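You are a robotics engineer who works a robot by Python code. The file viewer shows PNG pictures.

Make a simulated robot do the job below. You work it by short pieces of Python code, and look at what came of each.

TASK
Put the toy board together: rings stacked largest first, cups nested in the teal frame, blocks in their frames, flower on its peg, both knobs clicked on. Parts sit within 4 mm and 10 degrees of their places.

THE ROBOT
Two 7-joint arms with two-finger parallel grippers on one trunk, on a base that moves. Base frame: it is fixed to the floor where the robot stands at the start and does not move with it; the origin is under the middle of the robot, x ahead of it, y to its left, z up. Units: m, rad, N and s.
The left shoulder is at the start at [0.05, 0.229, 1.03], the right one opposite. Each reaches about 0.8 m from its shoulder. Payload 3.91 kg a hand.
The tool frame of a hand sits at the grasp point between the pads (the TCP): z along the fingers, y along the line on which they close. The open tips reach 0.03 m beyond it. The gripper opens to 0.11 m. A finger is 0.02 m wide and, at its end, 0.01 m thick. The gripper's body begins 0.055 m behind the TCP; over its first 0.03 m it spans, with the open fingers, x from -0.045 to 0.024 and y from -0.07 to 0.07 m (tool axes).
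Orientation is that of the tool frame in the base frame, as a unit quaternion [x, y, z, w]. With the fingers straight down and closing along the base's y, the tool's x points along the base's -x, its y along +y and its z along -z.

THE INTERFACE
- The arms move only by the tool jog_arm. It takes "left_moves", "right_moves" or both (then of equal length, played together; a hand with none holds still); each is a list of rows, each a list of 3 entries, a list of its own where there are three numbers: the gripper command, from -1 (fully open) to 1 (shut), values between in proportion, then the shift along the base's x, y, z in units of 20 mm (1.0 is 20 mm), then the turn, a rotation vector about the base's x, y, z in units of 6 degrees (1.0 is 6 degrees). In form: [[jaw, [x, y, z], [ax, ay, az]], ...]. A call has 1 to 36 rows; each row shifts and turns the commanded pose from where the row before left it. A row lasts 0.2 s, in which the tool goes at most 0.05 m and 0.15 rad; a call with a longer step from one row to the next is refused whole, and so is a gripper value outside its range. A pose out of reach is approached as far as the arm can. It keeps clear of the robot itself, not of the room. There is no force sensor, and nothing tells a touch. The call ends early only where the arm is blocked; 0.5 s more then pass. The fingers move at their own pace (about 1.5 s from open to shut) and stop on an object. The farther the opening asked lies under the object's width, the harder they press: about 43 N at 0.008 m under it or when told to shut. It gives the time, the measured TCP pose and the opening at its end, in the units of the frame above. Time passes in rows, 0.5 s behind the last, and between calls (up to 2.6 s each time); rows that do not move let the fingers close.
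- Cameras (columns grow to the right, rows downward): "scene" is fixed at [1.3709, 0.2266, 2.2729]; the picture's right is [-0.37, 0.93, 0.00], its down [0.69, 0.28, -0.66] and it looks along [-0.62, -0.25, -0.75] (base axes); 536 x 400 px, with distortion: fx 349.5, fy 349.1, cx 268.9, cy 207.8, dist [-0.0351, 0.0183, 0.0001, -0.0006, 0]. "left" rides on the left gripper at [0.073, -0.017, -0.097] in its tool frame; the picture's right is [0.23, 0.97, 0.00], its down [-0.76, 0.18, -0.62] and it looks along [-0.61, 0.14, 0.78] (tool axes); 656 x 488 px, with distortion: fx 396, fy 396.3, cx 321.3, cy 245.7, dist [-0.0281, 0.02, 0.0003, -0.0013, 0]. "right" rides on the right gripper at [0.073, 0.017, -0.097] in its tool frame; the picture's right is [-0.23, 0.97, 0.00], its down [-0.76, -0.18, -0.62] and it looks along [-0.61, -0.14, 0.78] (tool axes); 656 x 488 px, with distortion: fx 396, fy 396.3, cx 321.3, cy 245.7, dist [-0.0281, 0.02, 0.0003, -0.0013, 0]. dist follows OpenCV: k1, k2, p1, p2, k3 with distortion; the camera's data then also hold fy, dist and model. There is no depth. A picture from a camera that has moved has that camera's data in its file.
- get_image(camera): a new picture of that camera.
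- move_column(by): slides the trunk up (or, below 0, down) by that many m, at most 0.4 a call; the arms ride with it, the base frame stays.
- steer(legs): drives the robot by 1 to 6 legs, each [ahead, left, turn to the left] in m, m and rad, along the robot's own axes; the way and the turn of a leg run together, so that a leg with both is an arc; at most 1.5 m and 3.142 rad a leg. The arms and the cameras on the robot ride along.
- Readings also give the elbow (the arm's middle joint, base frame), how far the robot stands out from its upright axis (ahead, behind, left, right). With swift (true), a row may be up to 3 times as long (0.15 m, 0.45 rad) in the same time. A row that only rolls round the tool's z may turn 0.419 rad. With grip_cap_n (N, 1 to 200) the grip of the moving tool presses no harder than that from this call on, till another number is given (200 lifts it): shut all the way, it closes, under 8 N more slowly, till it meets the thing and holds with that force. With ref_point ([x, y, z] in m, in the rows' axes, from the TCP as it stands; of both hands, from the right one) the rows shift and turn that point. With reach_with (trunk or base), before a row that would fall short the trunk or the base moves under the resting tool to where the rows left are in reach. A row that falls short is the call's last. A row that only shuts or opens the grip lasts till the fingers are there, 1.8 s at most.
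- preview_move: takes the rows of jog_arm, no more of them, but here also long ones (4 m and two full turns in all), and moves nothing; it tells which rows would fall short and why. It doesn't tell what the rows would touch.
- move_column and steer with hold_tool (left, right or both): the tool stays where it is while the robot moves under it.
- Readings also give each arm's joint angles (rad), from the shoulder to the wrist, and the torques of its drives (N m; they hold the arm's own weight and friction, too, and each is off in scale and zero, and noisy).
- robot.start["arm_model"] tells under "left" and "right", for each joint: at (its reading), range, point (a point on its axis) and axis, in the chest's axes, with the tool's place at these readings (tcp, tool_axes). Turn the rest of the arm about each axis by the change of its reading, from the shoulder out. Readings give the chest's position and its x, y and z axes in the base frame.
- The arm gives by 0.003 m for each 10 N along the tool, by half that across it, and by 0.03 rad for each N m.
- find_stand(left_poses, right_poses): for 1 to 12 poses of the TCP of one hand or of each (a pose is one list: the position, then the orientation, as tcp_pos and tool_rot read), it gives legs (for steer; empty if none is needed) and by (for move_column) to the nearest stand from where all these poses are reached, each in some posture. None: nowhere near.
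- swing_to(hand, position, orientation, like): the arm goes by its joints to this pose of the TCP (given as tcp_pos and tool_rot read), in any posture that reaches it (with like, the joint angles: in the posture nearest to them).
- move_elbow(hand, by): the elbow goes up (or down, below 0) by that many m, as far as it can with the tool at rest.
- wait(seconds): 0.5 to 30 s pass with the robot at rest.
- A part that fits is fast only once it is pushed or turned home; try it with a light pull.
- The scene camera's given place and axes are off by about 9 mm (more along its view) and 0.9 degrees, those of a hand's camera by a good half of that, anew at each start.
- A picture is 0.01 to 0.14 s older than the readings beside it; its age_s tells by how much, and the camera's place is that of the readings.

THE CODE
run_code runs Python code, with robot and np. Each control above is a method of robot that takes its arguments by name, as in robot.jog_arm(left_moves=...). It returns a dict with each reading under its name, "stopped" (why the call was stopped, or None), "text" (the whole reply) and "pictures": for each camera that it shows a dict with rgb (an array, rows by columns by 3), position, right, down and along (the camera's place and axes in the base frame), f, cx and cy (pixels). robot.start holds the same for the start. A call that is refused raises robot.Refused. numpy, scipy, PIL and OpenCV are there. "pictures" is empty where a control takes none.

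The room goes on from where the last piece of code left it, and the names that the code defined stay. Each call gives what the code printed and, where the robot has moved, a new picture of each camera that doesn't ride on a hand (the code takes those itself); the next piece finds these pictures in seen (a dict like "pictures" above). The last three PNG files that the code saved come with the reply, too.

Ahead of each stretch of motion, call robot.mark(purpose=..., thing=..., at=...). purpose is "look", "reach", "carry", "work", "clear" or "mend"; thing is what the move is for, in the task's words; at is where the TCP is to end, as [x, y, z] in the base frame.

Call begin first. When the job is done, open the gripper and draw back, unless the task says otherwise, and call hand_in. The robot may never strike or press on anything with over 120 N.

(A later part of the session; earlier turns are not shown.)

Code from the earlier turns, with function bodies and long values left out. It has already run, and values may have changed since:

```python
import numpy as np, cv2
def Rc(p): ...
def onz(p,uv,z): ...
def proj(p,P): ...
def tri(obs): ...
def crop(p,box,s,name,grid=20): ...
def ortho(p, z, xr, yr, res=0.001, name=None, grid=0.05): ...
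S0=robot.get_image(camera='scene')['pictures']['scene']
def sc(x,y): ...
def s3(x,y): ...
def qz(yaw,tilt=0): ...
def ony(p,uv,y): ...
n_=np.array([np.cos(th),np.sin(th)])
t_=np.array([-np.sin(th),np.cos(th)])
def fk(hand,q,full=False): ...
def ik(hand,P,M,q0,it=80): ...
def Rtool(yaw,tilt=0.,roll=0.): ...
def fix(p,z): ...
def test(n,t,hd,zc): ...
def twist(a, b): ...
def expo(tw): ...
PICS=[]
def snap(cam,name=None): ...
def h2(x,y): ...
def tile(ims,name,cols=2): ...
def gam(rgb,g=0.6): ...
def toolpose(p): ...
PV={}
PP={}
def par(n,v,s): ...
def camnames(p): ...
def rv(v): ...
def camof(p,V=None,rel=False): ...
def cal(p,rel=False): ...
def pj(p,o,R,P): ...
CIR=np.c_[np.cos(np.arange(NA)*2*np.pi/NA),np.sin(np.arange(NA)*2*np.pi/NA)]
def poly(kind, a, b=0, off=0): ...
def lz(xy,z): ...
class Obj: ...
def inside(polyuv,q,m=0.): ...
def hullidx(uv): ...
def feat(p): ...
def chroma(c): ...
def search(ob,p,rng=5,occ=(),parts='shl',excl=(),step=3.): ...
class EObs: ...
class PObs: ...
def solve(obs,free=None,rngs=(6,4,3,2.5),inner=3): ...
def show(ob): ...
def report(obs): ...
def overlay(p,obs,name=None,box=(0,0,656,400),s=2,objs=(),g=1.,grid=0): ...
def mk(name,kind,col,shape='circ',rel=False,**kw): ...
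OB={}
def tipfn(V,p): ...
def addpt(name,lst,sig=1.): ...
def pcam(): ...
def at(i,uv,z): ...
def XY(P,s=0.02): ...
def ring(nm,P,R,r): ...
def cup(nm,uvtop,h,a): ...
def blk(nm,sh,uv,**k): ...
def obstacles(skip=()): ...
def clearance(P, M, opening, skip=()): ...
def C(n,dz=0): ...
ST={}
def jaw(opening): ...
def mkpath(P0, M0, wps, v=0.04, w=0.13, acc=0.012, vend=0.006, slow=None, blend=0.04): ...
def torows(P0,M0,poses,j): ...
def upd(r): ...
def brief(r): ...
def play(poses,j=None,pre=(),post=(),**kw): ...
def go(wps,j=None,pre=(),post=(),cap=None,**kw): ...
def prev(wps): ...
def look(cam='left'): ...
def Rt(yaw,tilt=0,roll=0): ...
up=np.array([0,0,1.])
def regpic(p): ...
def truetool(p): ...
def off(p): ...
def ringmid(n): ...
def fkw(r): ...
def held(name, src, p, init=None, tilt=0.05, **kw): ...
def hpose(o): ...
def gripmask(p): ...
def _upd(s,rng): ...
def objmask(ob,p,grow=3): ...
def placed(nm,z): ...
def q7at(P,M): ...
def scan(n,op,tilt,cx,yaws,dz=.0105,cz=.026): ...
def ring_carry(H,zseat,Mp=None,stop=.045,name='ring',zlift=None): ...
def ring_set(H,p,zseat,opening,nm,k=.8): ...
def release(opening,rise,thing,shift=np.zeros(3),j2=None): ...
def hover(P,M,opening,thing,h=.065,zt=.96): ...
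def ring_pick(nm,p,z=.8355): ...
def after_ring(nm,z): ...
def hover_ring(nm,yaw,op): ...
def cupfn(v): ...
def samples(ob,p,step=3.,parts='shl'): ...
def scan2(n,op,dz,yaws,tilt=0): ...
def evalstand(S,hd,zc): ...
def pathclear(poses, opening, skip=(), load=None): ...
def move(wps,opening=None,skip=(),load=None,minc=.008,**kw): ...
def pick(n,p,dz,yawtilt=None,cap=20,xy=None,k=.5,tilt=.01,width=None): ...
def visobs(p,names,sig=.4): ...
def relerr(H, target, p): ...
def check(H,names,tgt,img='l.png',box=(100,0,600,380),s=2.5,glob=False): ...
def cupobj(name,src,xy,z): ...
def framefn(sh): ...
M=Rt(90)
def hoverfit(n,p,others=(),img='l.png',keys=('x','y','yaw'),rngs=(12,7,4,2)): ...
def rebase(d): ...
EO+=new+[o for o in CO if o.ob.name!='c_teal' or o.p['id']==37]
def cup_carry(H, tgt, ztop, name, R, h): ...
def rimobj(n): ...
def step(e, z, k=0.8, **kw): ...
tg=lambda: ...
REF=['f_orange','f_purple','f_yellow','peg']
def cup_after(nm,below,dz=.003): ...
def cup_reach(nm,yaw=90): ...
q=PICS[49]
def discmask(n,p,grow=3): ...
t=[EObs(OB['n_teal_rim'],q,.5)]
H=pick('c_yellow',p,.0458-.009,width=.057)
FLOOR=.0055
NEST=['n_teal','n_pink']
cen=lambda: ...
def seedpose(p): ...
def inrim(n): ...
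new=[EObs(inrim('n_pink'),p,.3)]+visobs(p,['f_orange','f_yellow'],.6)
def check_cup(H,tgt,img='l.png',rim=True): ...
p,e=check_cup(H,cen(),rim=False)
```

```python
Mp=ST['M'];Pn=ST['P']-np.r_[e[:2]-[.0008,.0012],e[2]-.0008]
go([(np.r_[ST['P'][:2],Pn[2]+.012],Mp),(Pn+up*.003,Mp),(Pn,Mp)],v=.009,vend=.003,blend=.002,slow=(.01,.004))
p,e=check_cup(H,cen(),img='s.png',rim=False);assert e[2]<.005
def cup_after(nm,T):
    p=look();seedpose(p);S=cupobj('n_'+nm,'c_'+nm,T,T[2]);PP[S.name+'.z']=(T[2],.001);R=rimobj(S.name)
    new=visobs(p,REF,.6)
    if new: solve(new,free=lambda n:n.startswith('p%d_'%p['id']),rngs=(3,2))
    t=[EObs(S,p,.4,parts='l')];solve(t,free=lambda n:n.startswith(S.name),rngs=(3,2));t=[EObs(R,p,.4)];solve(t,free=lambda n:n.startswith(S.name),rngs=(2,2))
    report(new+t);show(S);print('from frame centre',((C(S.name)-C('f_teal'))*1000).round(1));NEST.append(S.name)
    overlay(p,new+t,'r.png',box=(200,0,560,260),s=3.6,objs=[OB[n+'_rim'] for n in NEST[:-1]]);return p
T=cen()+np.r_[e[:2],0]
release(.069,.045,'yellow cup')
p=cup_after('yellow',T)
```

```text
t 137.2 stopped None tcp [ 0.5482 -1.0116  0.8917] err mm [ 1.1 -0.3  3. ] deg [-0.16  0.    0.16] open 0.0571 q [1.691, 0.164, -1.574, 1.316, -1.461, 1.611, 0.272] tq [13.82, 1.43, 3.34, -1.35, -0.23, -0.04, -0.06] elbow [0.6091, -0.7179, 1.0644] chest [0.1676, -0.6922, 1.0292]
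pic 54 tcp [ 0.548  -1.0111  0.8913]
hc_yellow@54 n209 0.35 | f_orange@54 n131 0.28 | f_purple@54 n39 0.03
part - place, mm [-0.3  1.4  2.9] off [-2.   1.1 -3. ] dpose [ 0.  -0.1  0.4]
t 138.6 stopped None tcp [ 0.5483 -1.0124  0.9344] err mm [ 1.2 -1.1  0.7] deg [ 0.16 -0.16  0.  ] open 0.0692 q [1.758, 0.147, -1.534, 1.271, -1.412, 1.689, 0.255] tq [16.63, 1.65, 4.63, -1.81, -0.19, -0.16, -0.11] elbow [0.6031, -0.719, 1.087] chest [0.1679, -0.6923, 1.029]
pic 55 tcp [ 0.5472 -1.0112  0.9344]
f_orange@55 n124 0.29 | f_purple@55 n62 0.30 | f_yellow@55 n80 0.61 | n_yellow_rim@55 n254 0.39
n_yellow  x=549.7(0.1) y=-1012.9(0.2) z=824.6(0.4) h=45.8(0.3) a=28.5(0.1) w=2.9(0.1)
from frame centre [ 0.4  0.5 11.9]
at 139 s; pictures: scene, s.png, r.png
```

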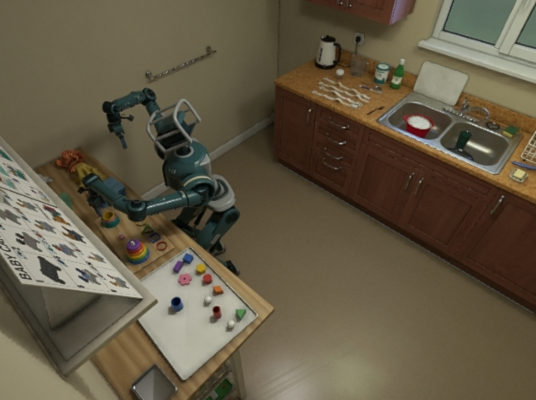

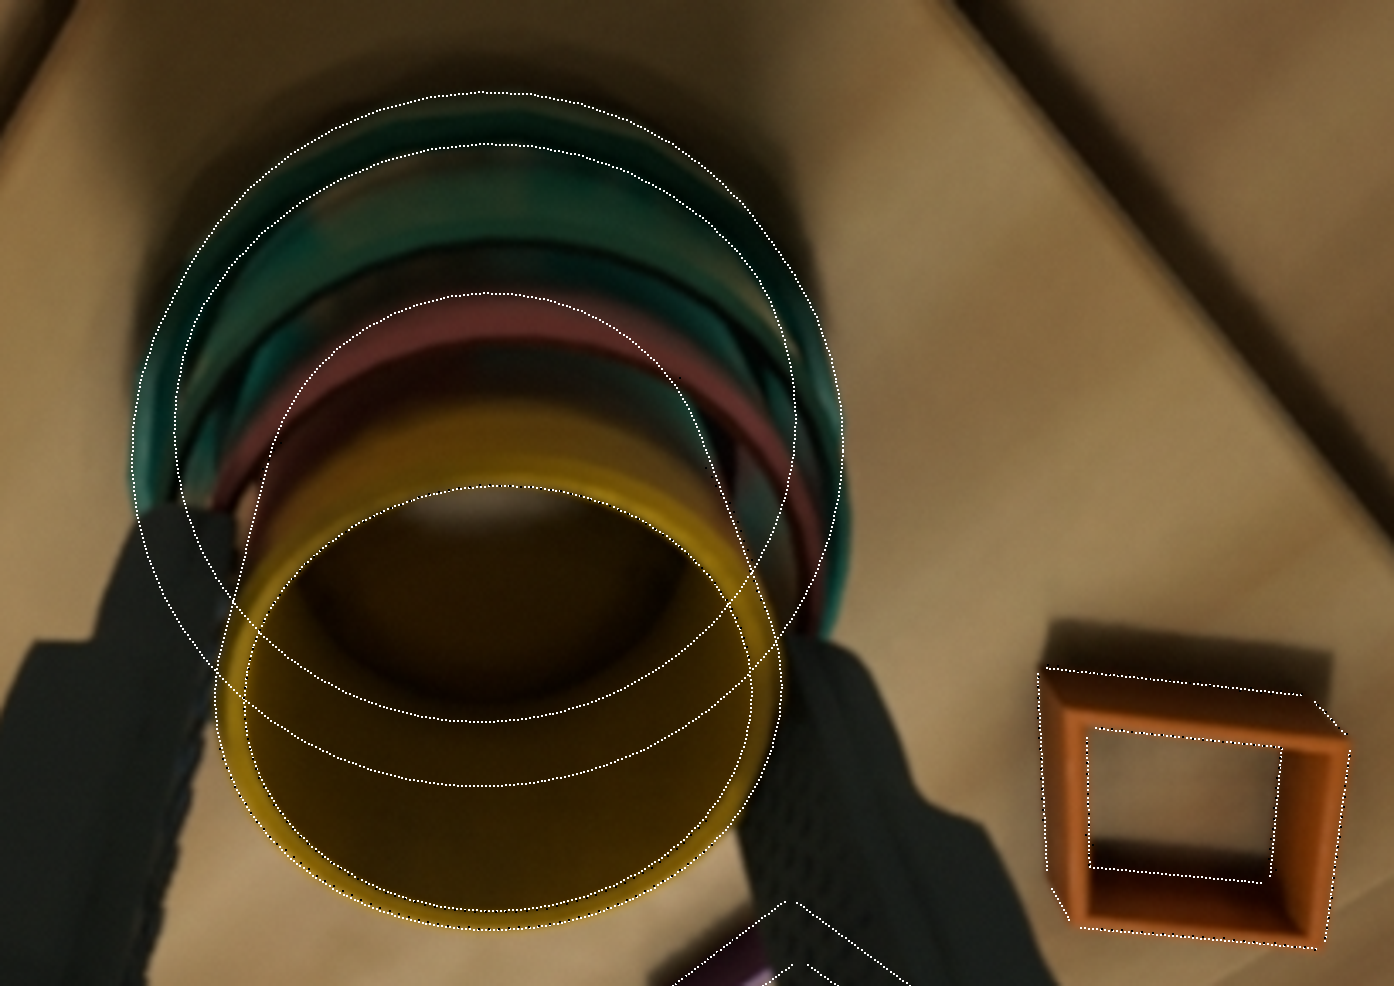

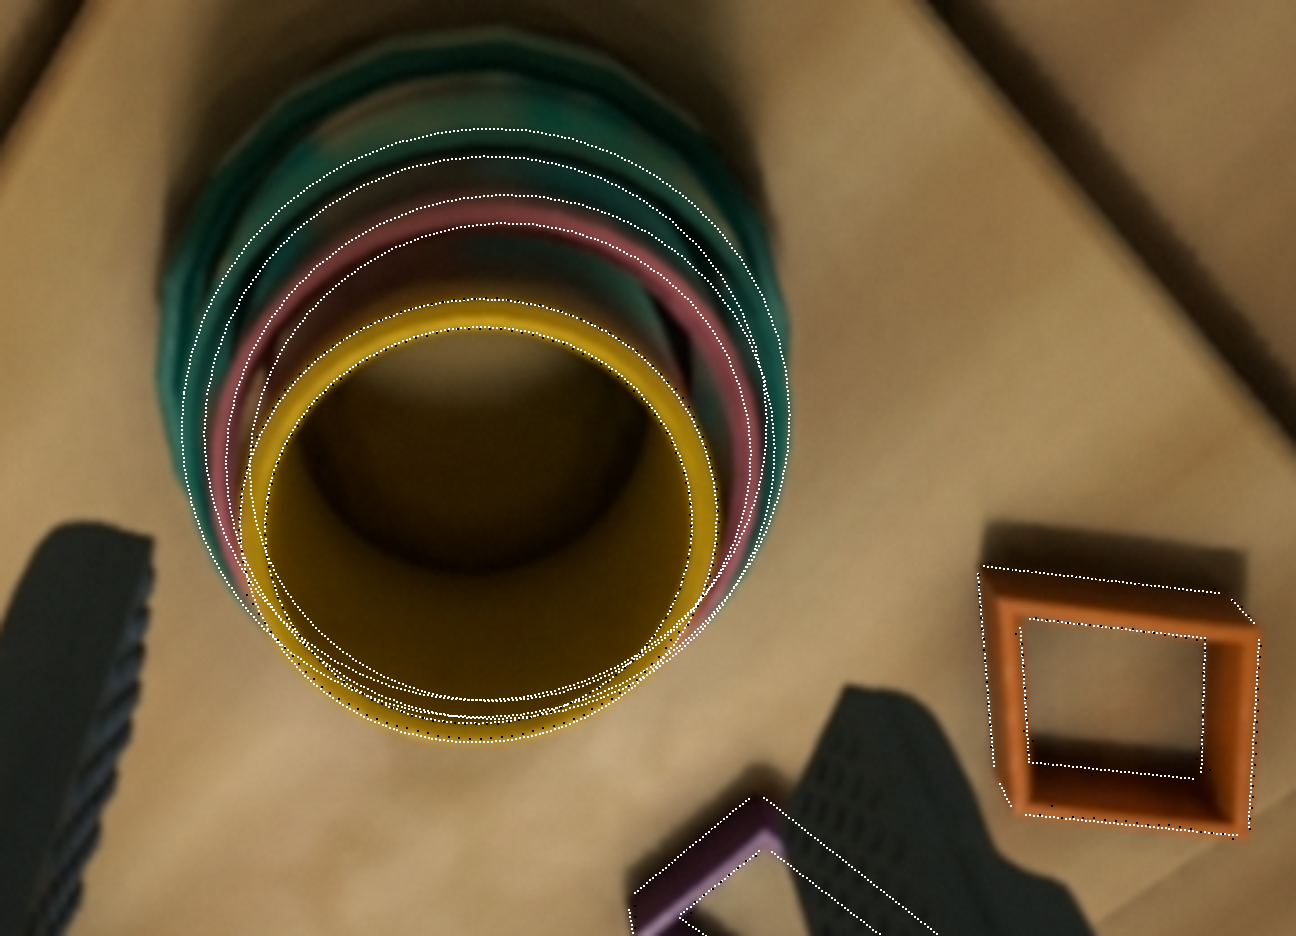

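```python
PV['n_pink.x']+=.0018;PV['n_pink.y']+=.0007
FLOOR=.006
p=cup_reach('blue')
H=pick('c_blue',p,.0516-.0105,width=.0457)
cup_carry(H,cen(),C('n_yellow',.046)[2],'blue cup',.0229,.052)
p,e=check_cup(H,cen(),img='s.png')
```

```text
clear (0.0339, 'n_yellow', 0, 21)
t 143.2 stopped None tcp [ 0.8456 -0.4155  0.925 ] err mm [ 2.1  1.  -0.5] deg [-0.16  0.16  0.  ] open 0.0597 q [1.759, 1.539, -1.48, 1.248, -1.656, 1.838, -1.187] tq [6.89, -1.97, 4.09, 0.28, -0.21, -0.25, -0.1] elbow [0.5721, -0.3244, 1.0369] chest [0.1676, -0.6918, 1.0302]
pic 56 tcp [ 0.8461 -0.4161  0.9255]
c_blue@56 n195 0.68
c_blue    x=842.5(0.2) y=-418.2(0.2) z=802.8(0.4) h=51.6(0.7) a=22.9(0.2) w=2.9(0.1)
off [-0.0028  0.0004  0.0001]
clear (0.0707, 'flower0', 4, 5)
t 145.9 stopped None tcp [ 0.8419 -0.4179  0.8744] err mm [0.8 0.1 1.1] deg [-0.08  0.08  0.  ] open 0.0459 q [1.653, 1.581, -1.541, 1.309, -1.602, 1.679, -1.159] tq [6.44, -0.55, 4.8, -0.82, -0.24, -0.27, -0.1] elbow [0.561, -0.3181, 1.0347] chest [0.1676, -0.6918, 1.0302]
pic 57 tcp [ 0.8416 -0.417   0.8744]
hc_blue   x=0.6(0.3) y=-0.0(0.3) z=-70.3(0.3) h=51.6(0.7) a=22.9(0.2) w=2.9(0.1) rx=-0.0(0.3) ry=-0.3(0.3) yaw=-90.1(0.0)
hc_blue@57 n185 0.19
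clear (0.0123, 'n_yellow', 23, 24)
t 151.1 stopped None tcp [ 0.5533 -1.0132  0.9537] err mm [4.1 0.7 0.8] deg [-0.08  0.08  0.08] open 0.0459 q [1.756, 0.136, -1.48, 1.232, -1.435, 1.74, 0.232] tq [16.27, 0.74, 4.6, -2.15, -0.26, -0.2, -0.09] elbow [0.5987, -0.7202, 1.0894] chest [0.1677, -0.6919, 1.0306]
pic 58 tcp [ 0.5528 -1.014   0.9526]
hc_blue@58 n199 0.21 | f_orange@58 n119 0.33 | f_yellow@58 n94 0.94 | n_yellow_in@58 n43 0.19
part - place, mm [ 5.1 -1.2 52.4] off [-5.1  0.9 -0.3] dpose [0.5 0.4 0.7]
at 151 s; pictures: scene, l.png, r.png, s.png
```

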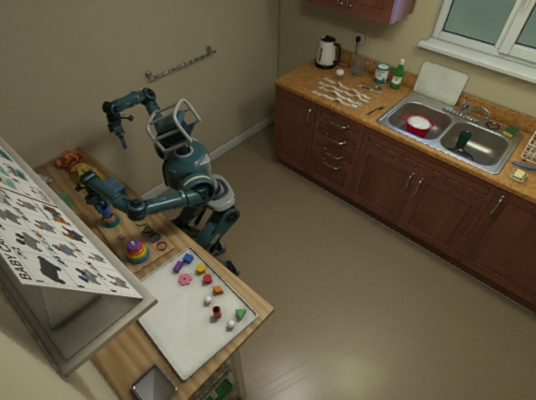

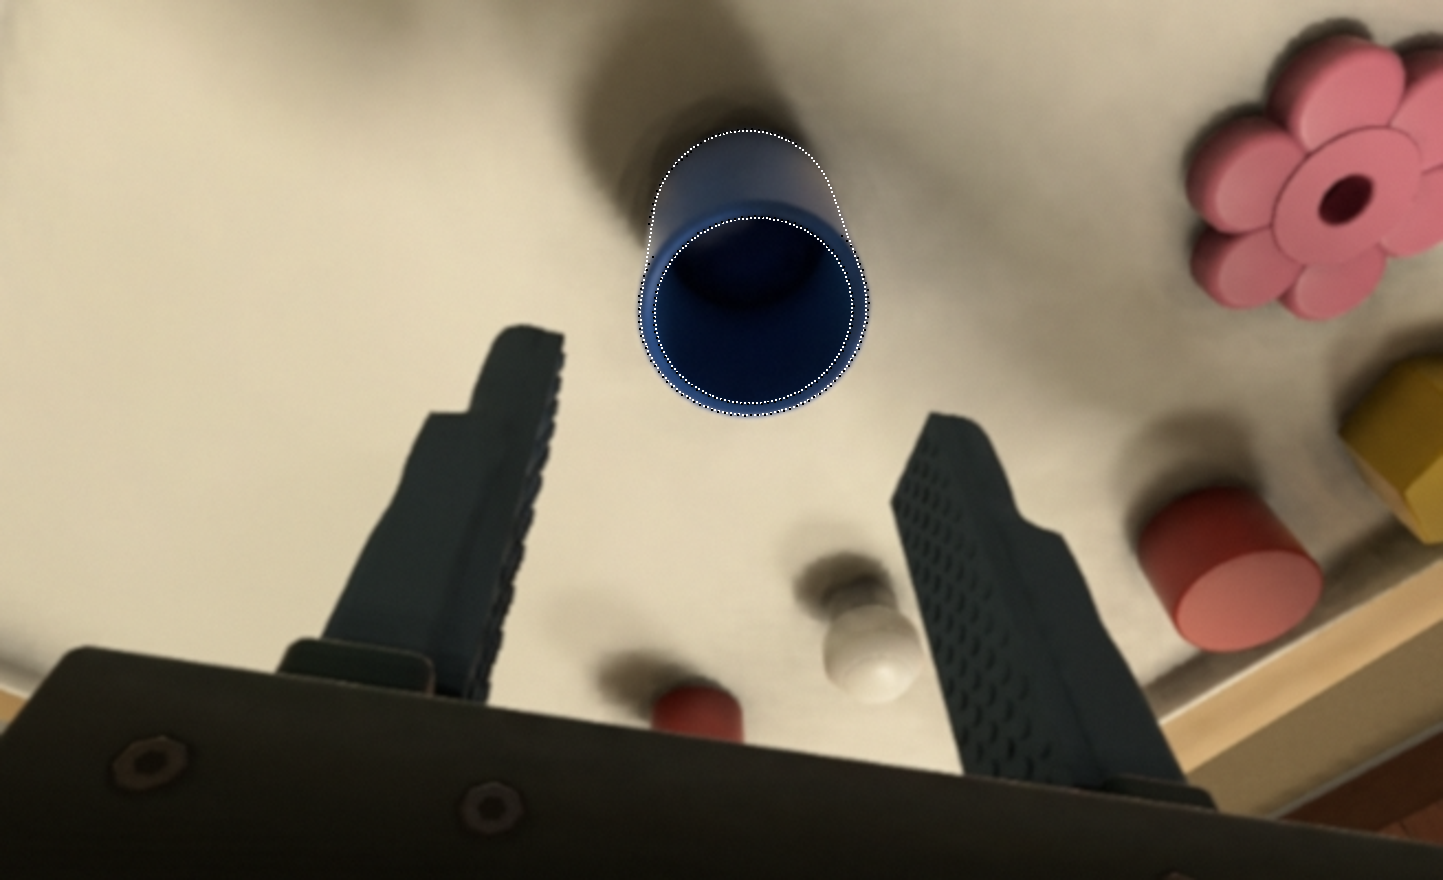

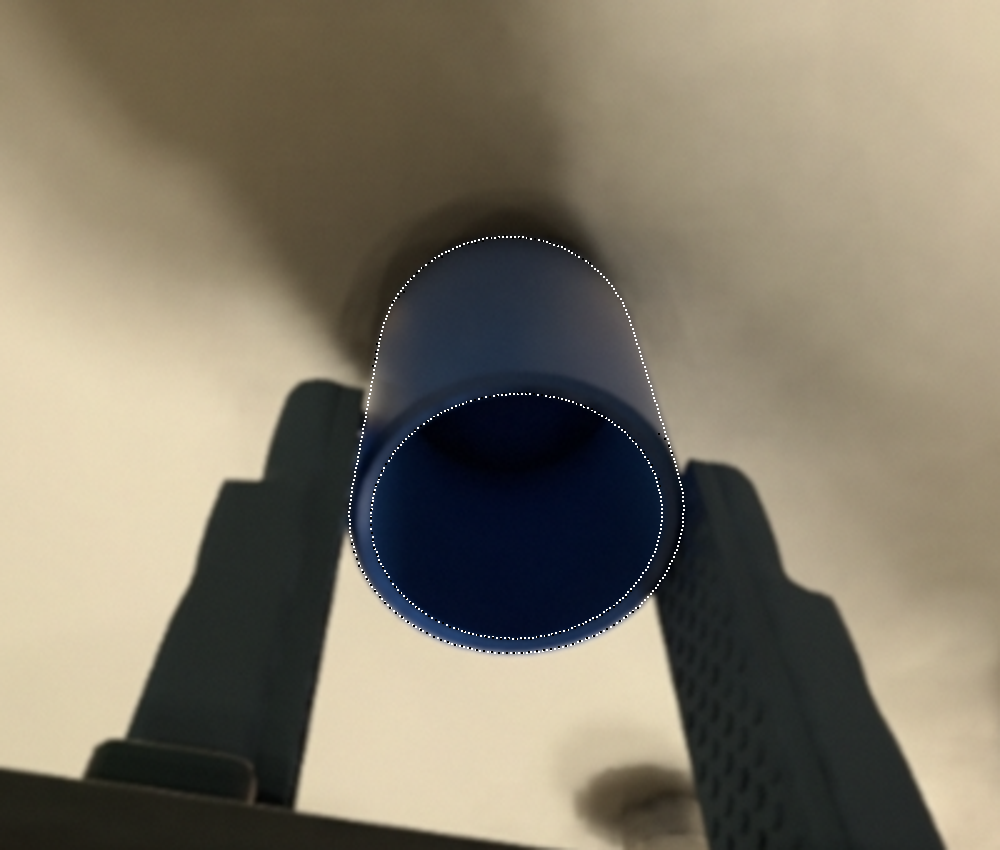

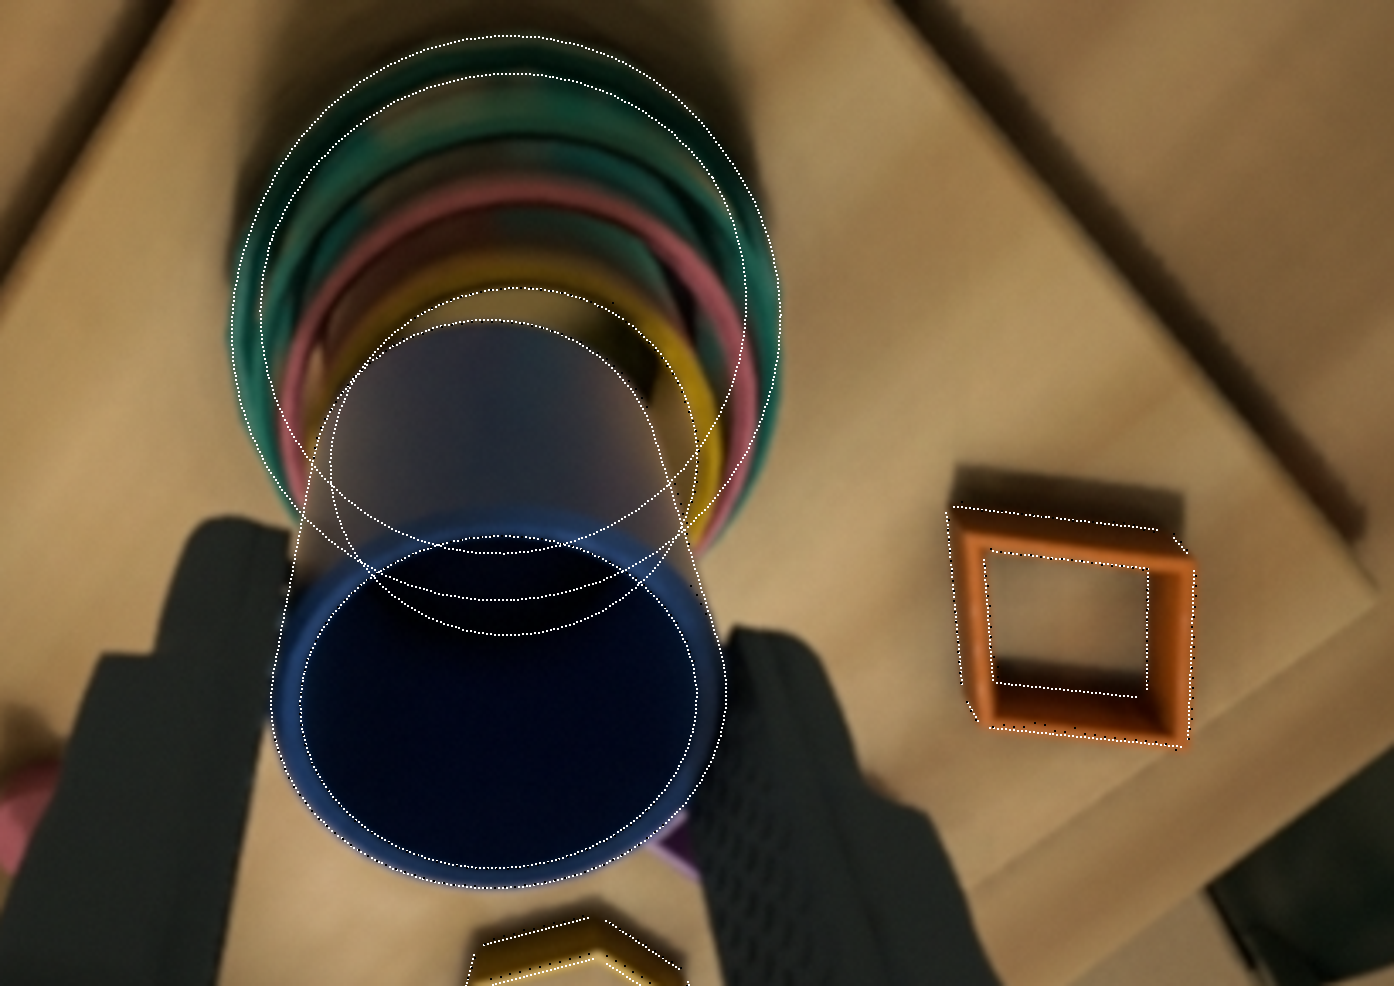

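```python
step(e-[.0002,.0003,0],.042,k=1.)
p,e=check_cup(H,cen(),img='l.png')
```

```text
t 151.8 stopped None tcp [ 0.5477 -1.0129  0.9421] err mm [ 3.4 -0.5 -0.4] deg [-0.08  0.08  0.  ] open 0.0459 q [1.756, 0.141, -1.51, 1.258, -1.421, 1.71, 0.25] tq [16.41, 1.9, 4.79, -1.87, -0.3, -0.29, -0.07] elbow [0.6, -0.7202, 1.0876] chest [0.1677, -0.6919, 1.0299]
pic 59 tcp [ 0.5478 -1.0116  0.9438]
hc_blue@59 n196 0.23 | f_orange@59 n124 0.31 | f_yellow@59 n87 0.70 | n_yellow_in@59 n55 0.34
part - place, mm [ 0.   0.1 42. ] off [-5.1  1.3 -0.4] dpose [ 0.6 -0.9 -0.9]
at 152 s; pictures: scene, l.png
```

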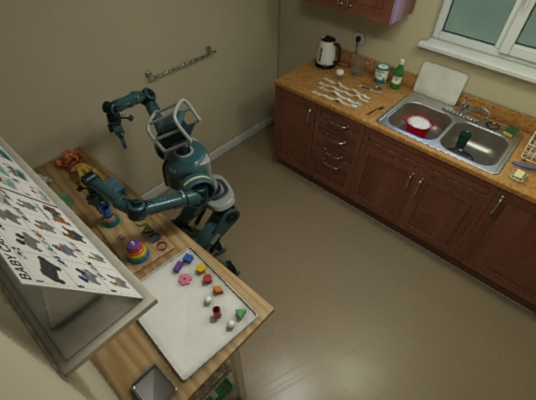

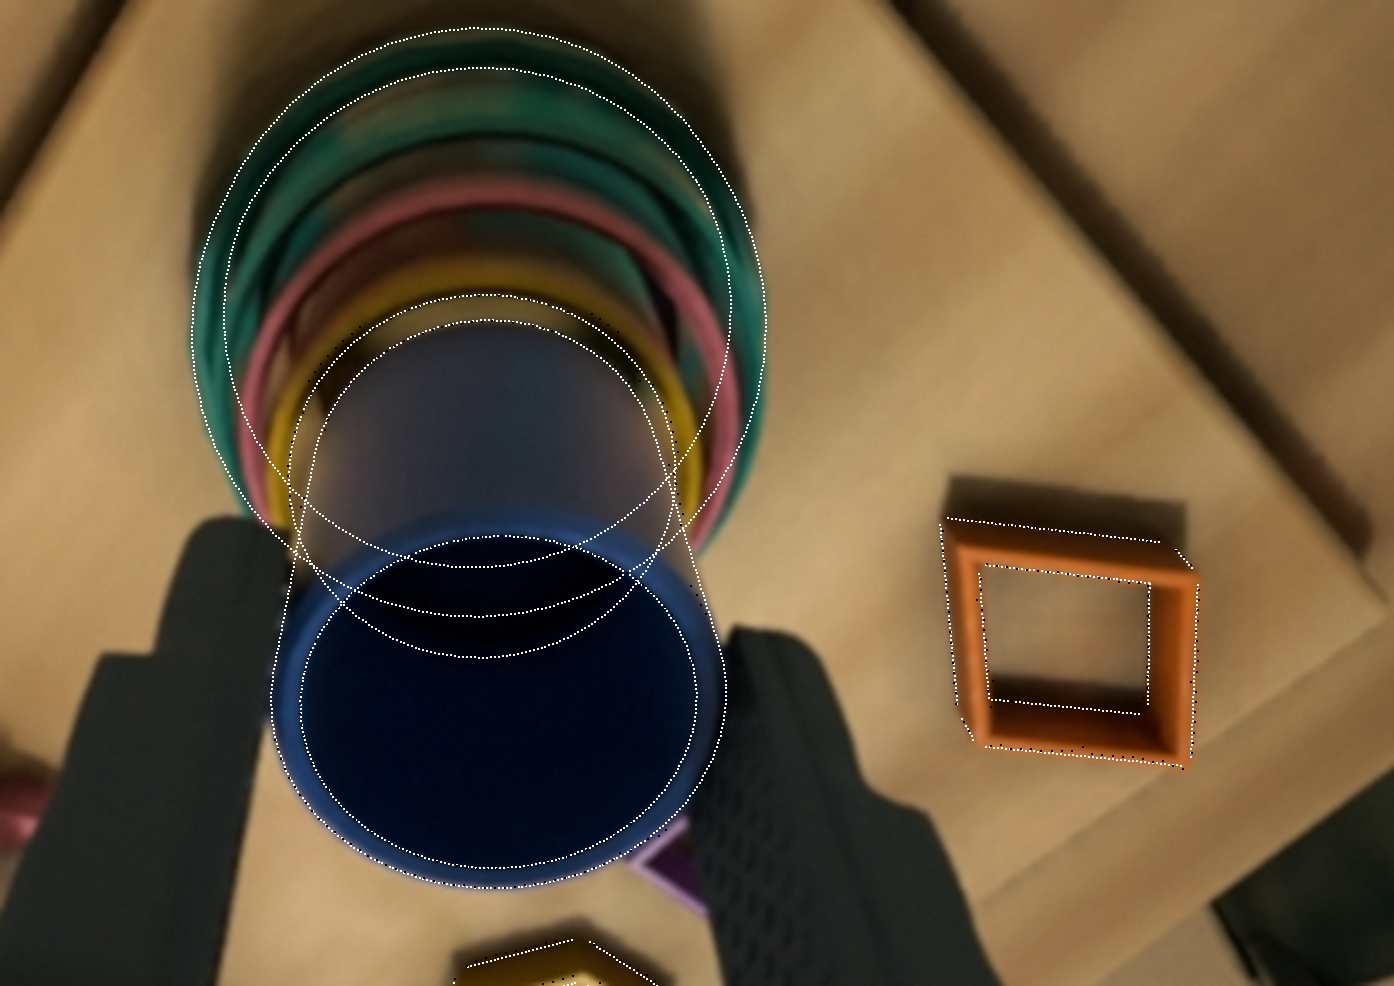

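```python
Mp=ST['M'];Pn=ST['P']-np.r_[e[:2]*.5-[.0005,0],e[2]-.0025]
go([(Pn,Mp)],v=.01,vend=.003,slow=(.008,.004))
p,e=check_cup(H,cen(),img='s.png',rim=False);assert e[2]<.006
T=cen()+np.r_[e[:2],0]
release(.058,.045,'blue cup')
p=cup_after('blue',T)
rebase([.0015,-.0006,.0005])
prev([(C('c_red',.16),M),(C('c_red',.077),M)])
p=cup_reach('red')
```

```text
t 153.3 stopped None tcp [ 0.5472 -1.0136  0.9037] err mm [ 2.4 -1.2  0.7] deg [-0.08  0.08  0.  ] open 0.0459 q [1.693, 0.152, -1.545, 1.297, -1.466, 1.648, 0.265] tq [16.36, 0.91, 4.76, -1.28, -0.35, -0.27, -0.07] elbow [0.6096, -0.7178, 1.0653] chest [0.1677, -0.6919, 1.0299]
pic 60 tcp [ 0.5471 -1.0131  0.9027]
hc_blue@60 n159 0.22 | f_orange@60 n135 0.31 | f_yellow@60 n26 0.70 | f_purple@60 n16 0.54
part - place, mm [-0.3 -0.5  2.8] off [-4.1  1.8 -0.5] dpose [0.8 0.1 0.9]
t 154.9 stopped None tcp [ 0.5469 -1.0128  0.9508] err mm [ 2.1 -0.4  2.8] deg [-0.16  0.16  0.  ] open 0.058 q [1.766, 0.136, -1.501, 1.253, -1.415, 1.723, 0.251] tq [15.72, 0.9, 4.7, -2.0, -0.27, -0.22, -0.07] elbow [0.6006, -0.7252, 1.0921] chest [0.1677, -0.6919, 1.0299]
pic 61 tcp [ 0.5452 -1.0137  0.9503]
f_orange@61 n119 0.23 | f_purple@61 n46 0.31 | f_yellow@61 n103 0.82 | n_blue_rim@61 n198 0.36
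n_blue    x=548.9(0.1) y=-1014.5(0.2) z=830.6(0.5) h=51.6(0.7) a=22.9(0.2) w=2.9(0.1)
from frame centre [-0.4 -1.2 17.8]
every row is in reach
clear (0.0365, 'n_blue', 0, 26)
t 160.7 stopped None tcp [ 0.8138 -0.2306  0.9314] err mm [ 1.   1.4 -0.6] deg [-0.24  0.24  0.  ] open 0.048 q [1.567, 1.703, -1.192, 0.904, -1.808, 1.866, -1.717] tq [3.58, 1.03, 3.34, 1.31, -0.21, -0.25, -0.05] elbow [0.5326, -0.2898, 1.0375] chest [0.1671, -0.6923, 1.0324]
pic 62 tcp [ 0.8133 -0.2315  0.9326]
c_red@62 n146 0.65
c_red     x=813.3(0.1) y=-232.5(0.2) z=802.8(0.4) h=58.0(0.4) a=17.2(0.1) w=2.9(0.1)
off [-0.0005  0.0004 -0.0006]
at 161 s; pictures: scene, s.png, r.png, l.png
```

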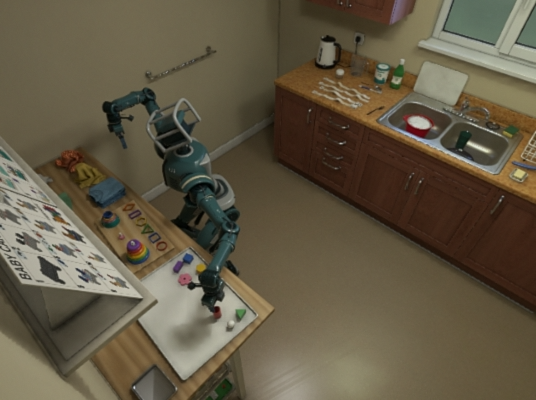

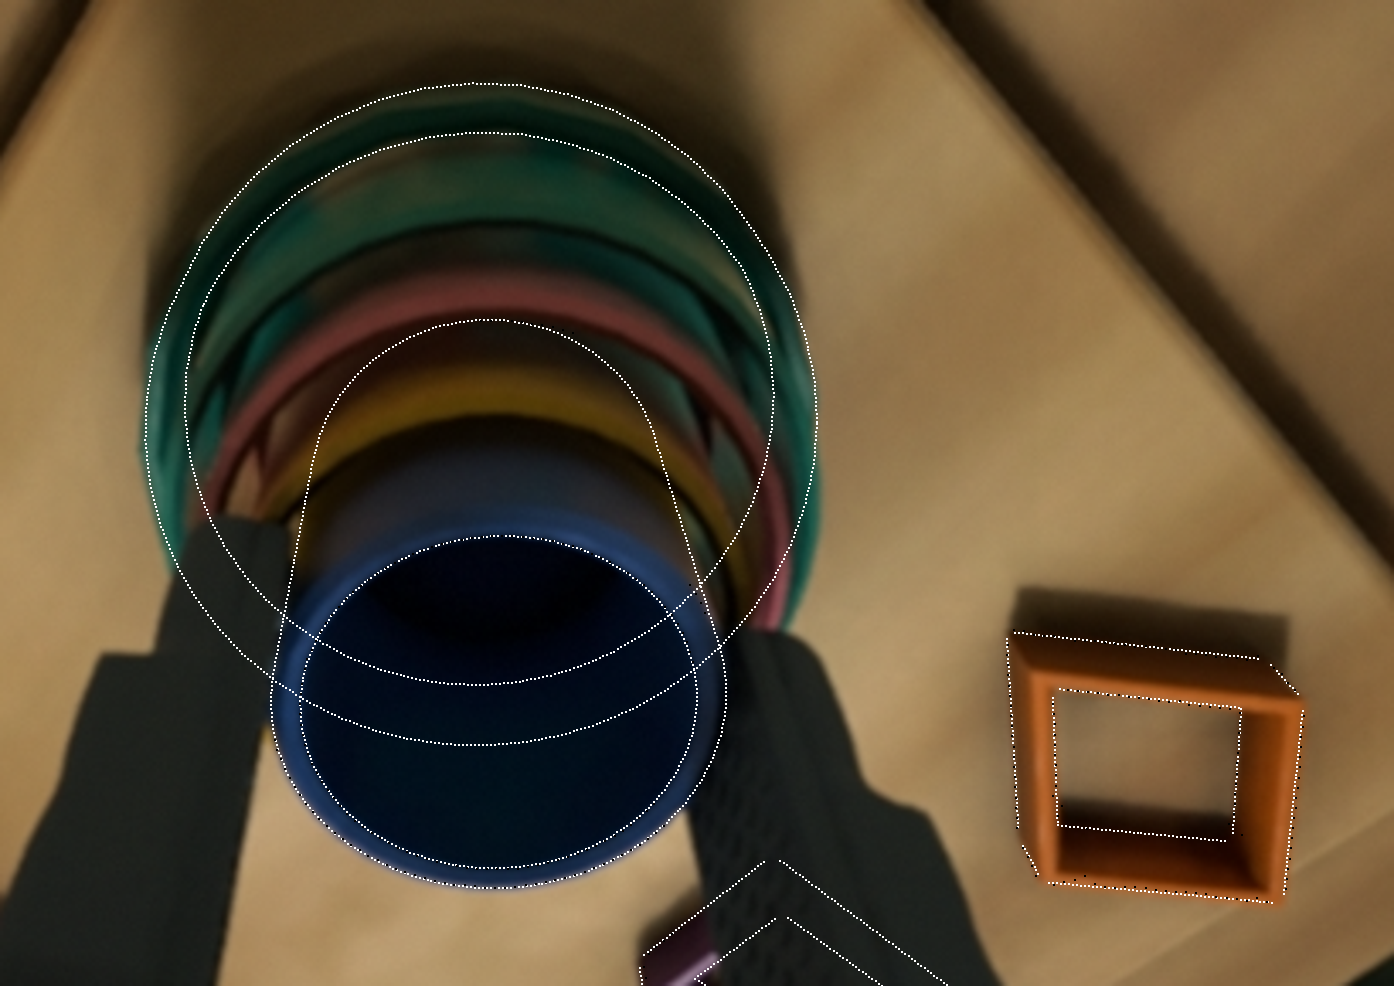

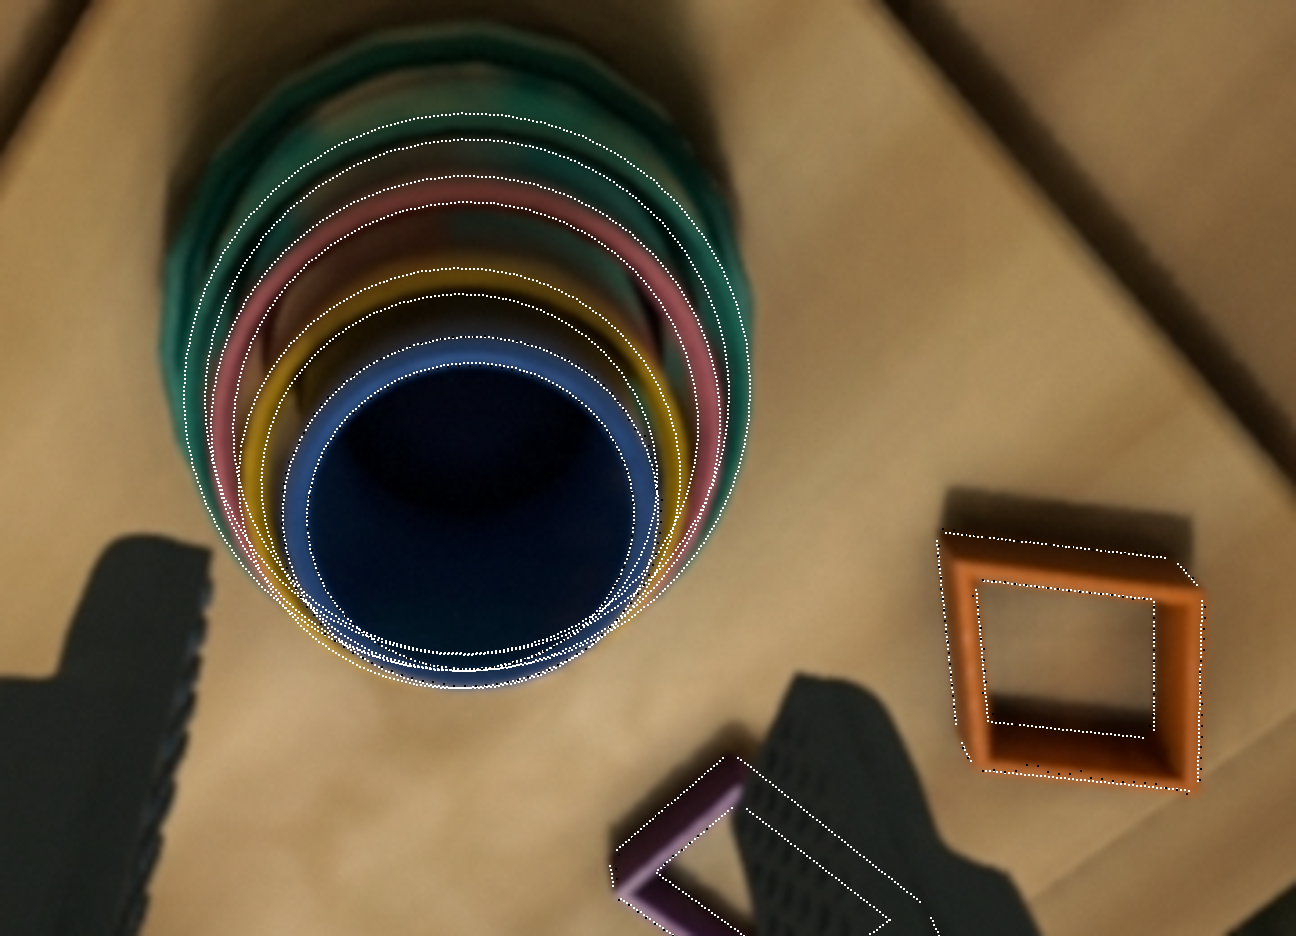

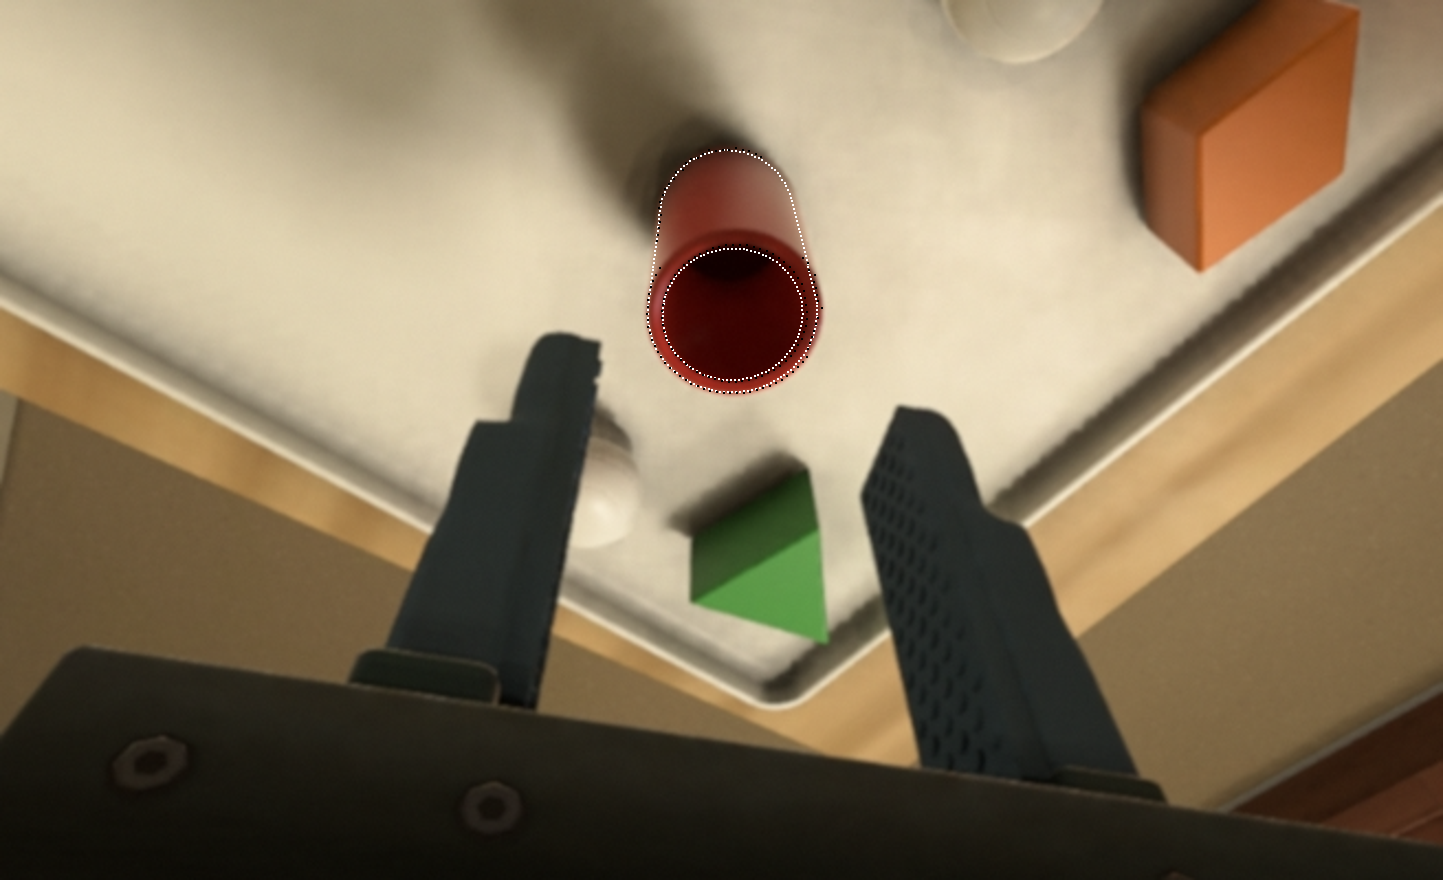

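```python
H=pick('c_red',p,.058-.0105,width=.0345)
cup_carry(H,cen()+[-.0025,.0004,0],C('n_blue',.052)[2],'red cup',.0172,.058)
p,e=check_cup(H,cen(),img='l.png')
```

```text
clear (0.0434, 'k2', 4, 5)
t 163.2 stopped None tcp [ 0.8142 -0.2315  0.8789] err mm [ 1.2  0.8 -0.4] deg [-0.16  0.16  0.  ] open 0.0351 q [1.499, 1.745, -1.377, 0.946, -1.634, 1.681, -1.686] tq [2.65, 2.39, 3.88, 0.03, -0.19, -0.2, -0.06] elbow [0.519, -0.2855, 1.0377] chest [0.1671, -0.6923, 1.0324]
pic 63 tcp [ 0.8146 -0.2299  0.8801]
hc_red    x=-1.2(0.3) y=0.1(0.3) z=-75.0(0.5) h=58.0(0.4) a=17.2(0.1) w=2.9(0.1) rx=0.5(0.3) ry=-0.3(0.3) yaw=-90.1(0.0)
hc_red@63 n134 0.37
clear (0.0124, 'n_blue', 28, 29)
t 168.9 stopped None tcp [ 0.7163 -0.8696  1.0029] err mm [169.4 142.2  33.3] deg [-0.08 -0.24  0.16] open 0.0351 q [-1.154, 2.562, 1.417, 1.272, -1.264, 1.745, -0.19] tq [16.12, 2.19, 4.11, -3.5, -0.15, -0.31, -0.14] elbow [0.6379, -0.5869, 1.1361] chest [0.168, -0.6919, 1.0292]
pic 64 tcp [ 0.7155 -0.8713  1.0037]
hc_red@64 n162 0.44 | f_yellow@64 n128 0.58 | n_blue_in@64 n0 0.00
part - place, mm [167.6 141.5  91. ] off [-169.7 -140.9  -34.2] dpose [0.2 1.5 0.1]
at 169 s; pictures: scene, r.png, l.png
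```

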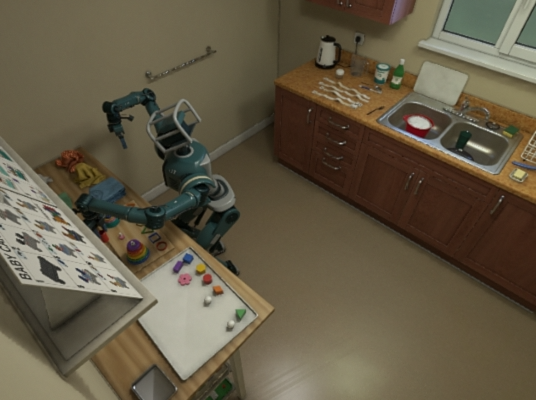

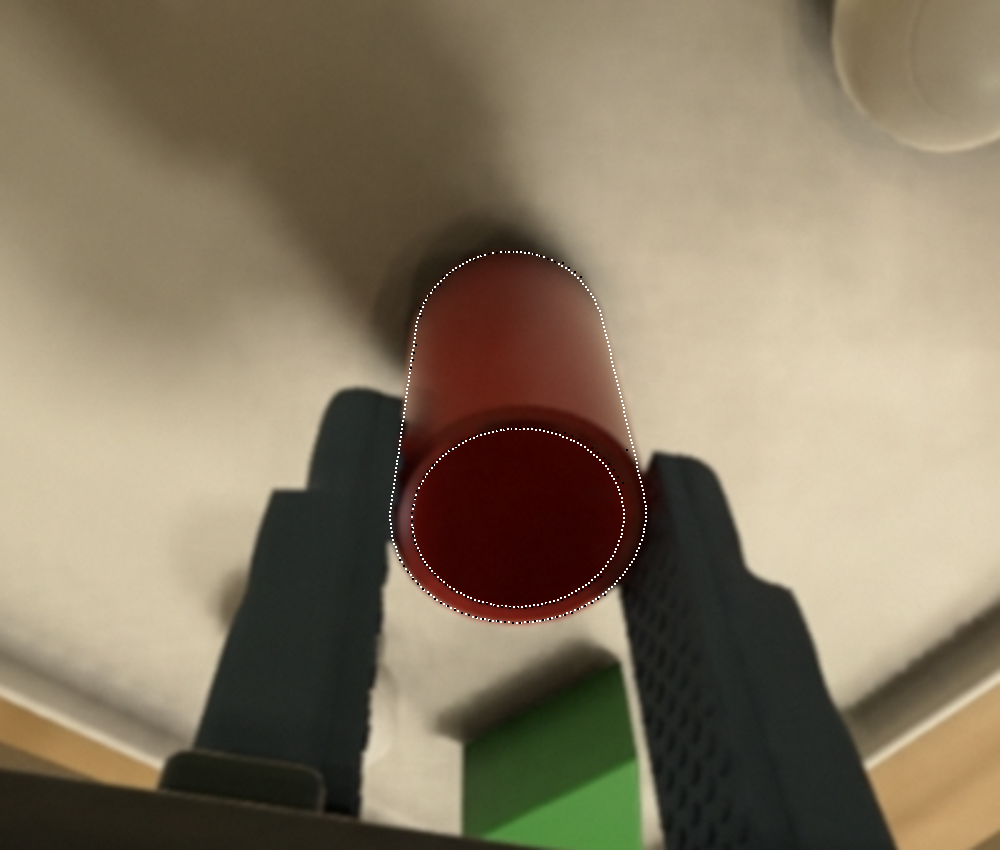

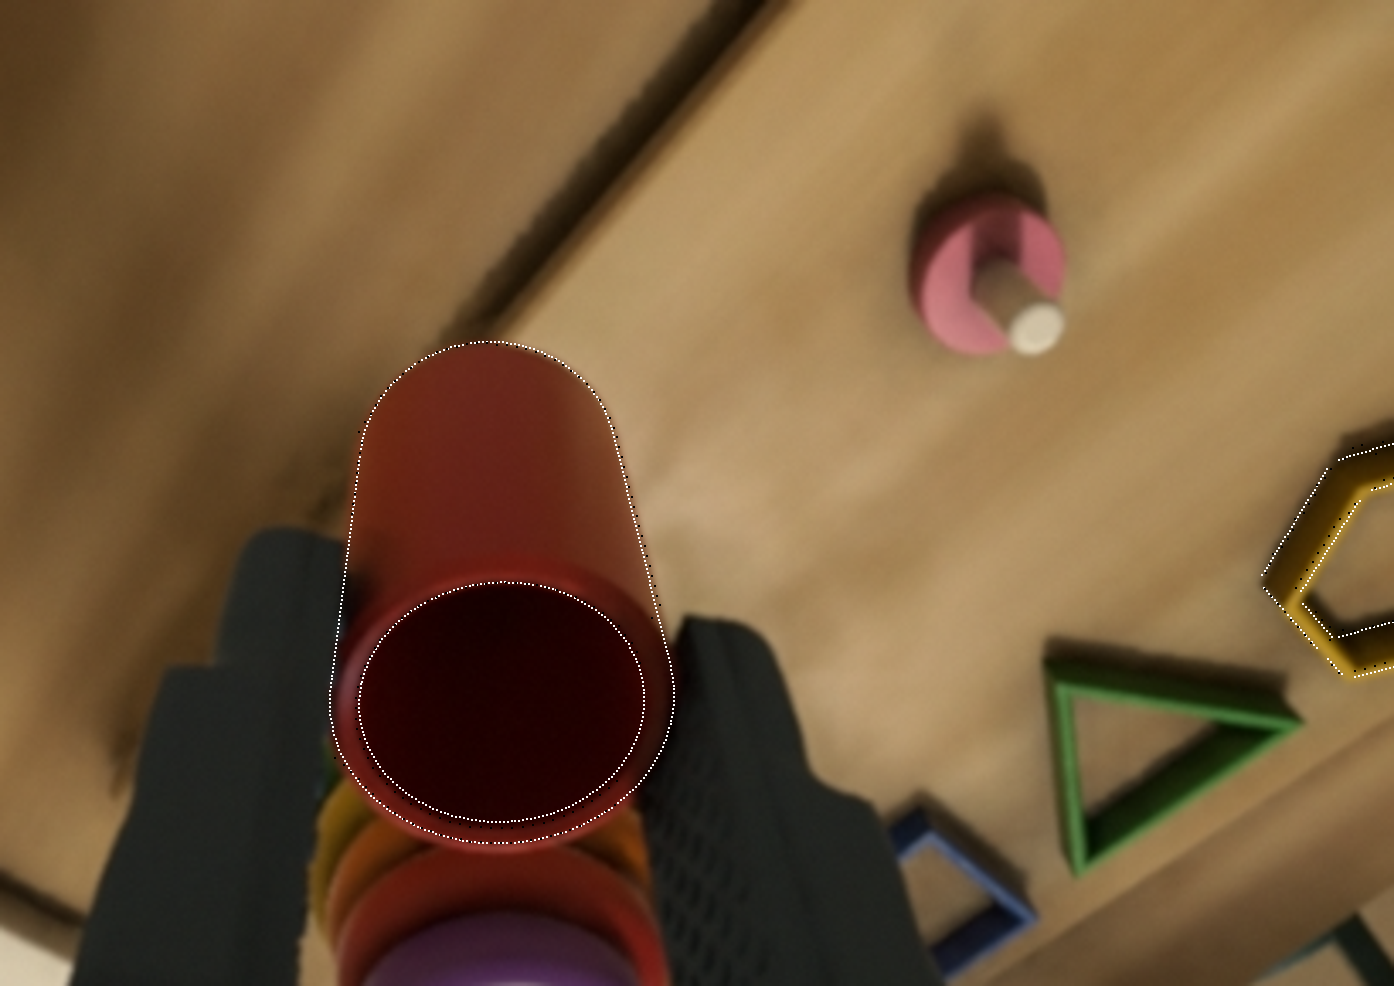

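```python
print(ST['r']['text'])
ST['P']=(ST['mP']+PICS[-1]['tp'][0])/2
for uv in [(150,200),(200,168),(270,122)]:
    X=onz(S0,uv,0.);print('right wall foot',X,'t',X[:2]@t_)
r0=ST['r'];CA=np.array(r0['chest axes']);ch=np.array(r0['chest position'])
for d in ([-.113,-.213],[-.125,-.235]):
    c=ch+np.r_[d,0];print(c,'n',c[:2]@n_,'t',c[:2]@t_)
    for P in (np.r_[C('f_teal')[:2],.99],np.r_[C('f_teal')[:2],.912]):
        q,e=ik('left',CA@(P-c),CA@Rt(90),r0['left_joint angles']);print(q.round(2),round(e,4))
    for n in('b_blue','b_purple','b_yellow','f_blue','f_purple','f_yellow'): print(n,round(np.linalg.norm(CA@(C(n,.05)-c)-[.05,.229,-.19]),3),end=' ')
    print()
```

```text
time: 168.9
left_tcp_pos: [0.7163, -0.8696, 1.0029]
left_tool_rot: [0.708, -0.706, 0.002, -0.001]
left_opening: 0.0351
left_joint angles: [-1.154, 2.562, 1.417, 1.272, -1.264, 1.745, -0.19]
left_joint torques: [16.12, 2.19, 4.11, -3.5, -0.15, -0.31, -0.14]
left_elbow: [0.6379, -0.5869, 1.1361]
left hand out of reach, approached as far as the arm can: row 21 (row 21: joint 1, 2 at its end (1 is at the shoulder); short by 0.012 m and 0.0 rad)
right_tcp_pos: [0.1963, -1.107, 1.1065]
right_tool_rot: [0.337, 0.941, 0.0, 0.0]
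right_opening: 0.1099
right_joint angles: [-0.005, 2.124, 0.684, 1.993, -0.761, 1.845, -2.396]
right_joint torques: [5.34, 6.57, 3.63, -2.91, 0.01, 0.04, 0.02]
right_elbow: [-0.0881, -1.1088, 1.2022]
left joints allow a turn about the tool's z of: [2.793, -3.142]
trunk travel left (down, up): [-0.25, 0.253]
robot x, y, heading: [0.1671, -0.6917, -0.685]
stands out: [0.623, 0.295, 0.449, 0.56]
chest position: [0.168, -0.6919, 1.0292]
chest axes: [[0.7735, -0.6338, 0.0], [0.6338, 0.7735, -0.0001], [0.0, 0.0001, 1.0]]
right wall foot [-0.1949 -1.5453  0.    ] t -1.5205799121482564
right wall foot [-0.7343 -1.341   0.    ] t -1.5100365052878335
right wall foot [-1.6993 -0.9956  0.    ] t -1.5100971741950846
[ 0.055  -0.9049  1.0292] n 0.35681837931170907 t -0.8333964567871436
[-0.69  2.44  0.84  1.72 -0.95  1.43 -0.15] 0.0
[-0.8   2.43  0.77  1.81 -1.06  1.24 -0.1 ] 0.0
b_blue 0.452 b_purple 0.491 b_yellow 0.531 f_blue 0.32 f_purple 0.274 f_yellow 0.272 
[ 0.043  -0.9269  1.0292] n 0.3529368284592724 t -0.8581539518740854
[-0.64  2.4   0.78  1.74 -0.95  1.43 -0.21] 0.0
[-0.75  2.38  0.71  1.83 -1.06  1.24 -0.15] 0.0
b_blue 0.474 b_purple 0.512 b_yellow 0.555 f_blue 0.335 f_purple 0.272 f_yellow 0.276
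at 169 s; pictures: none, as the robot has not moved
```

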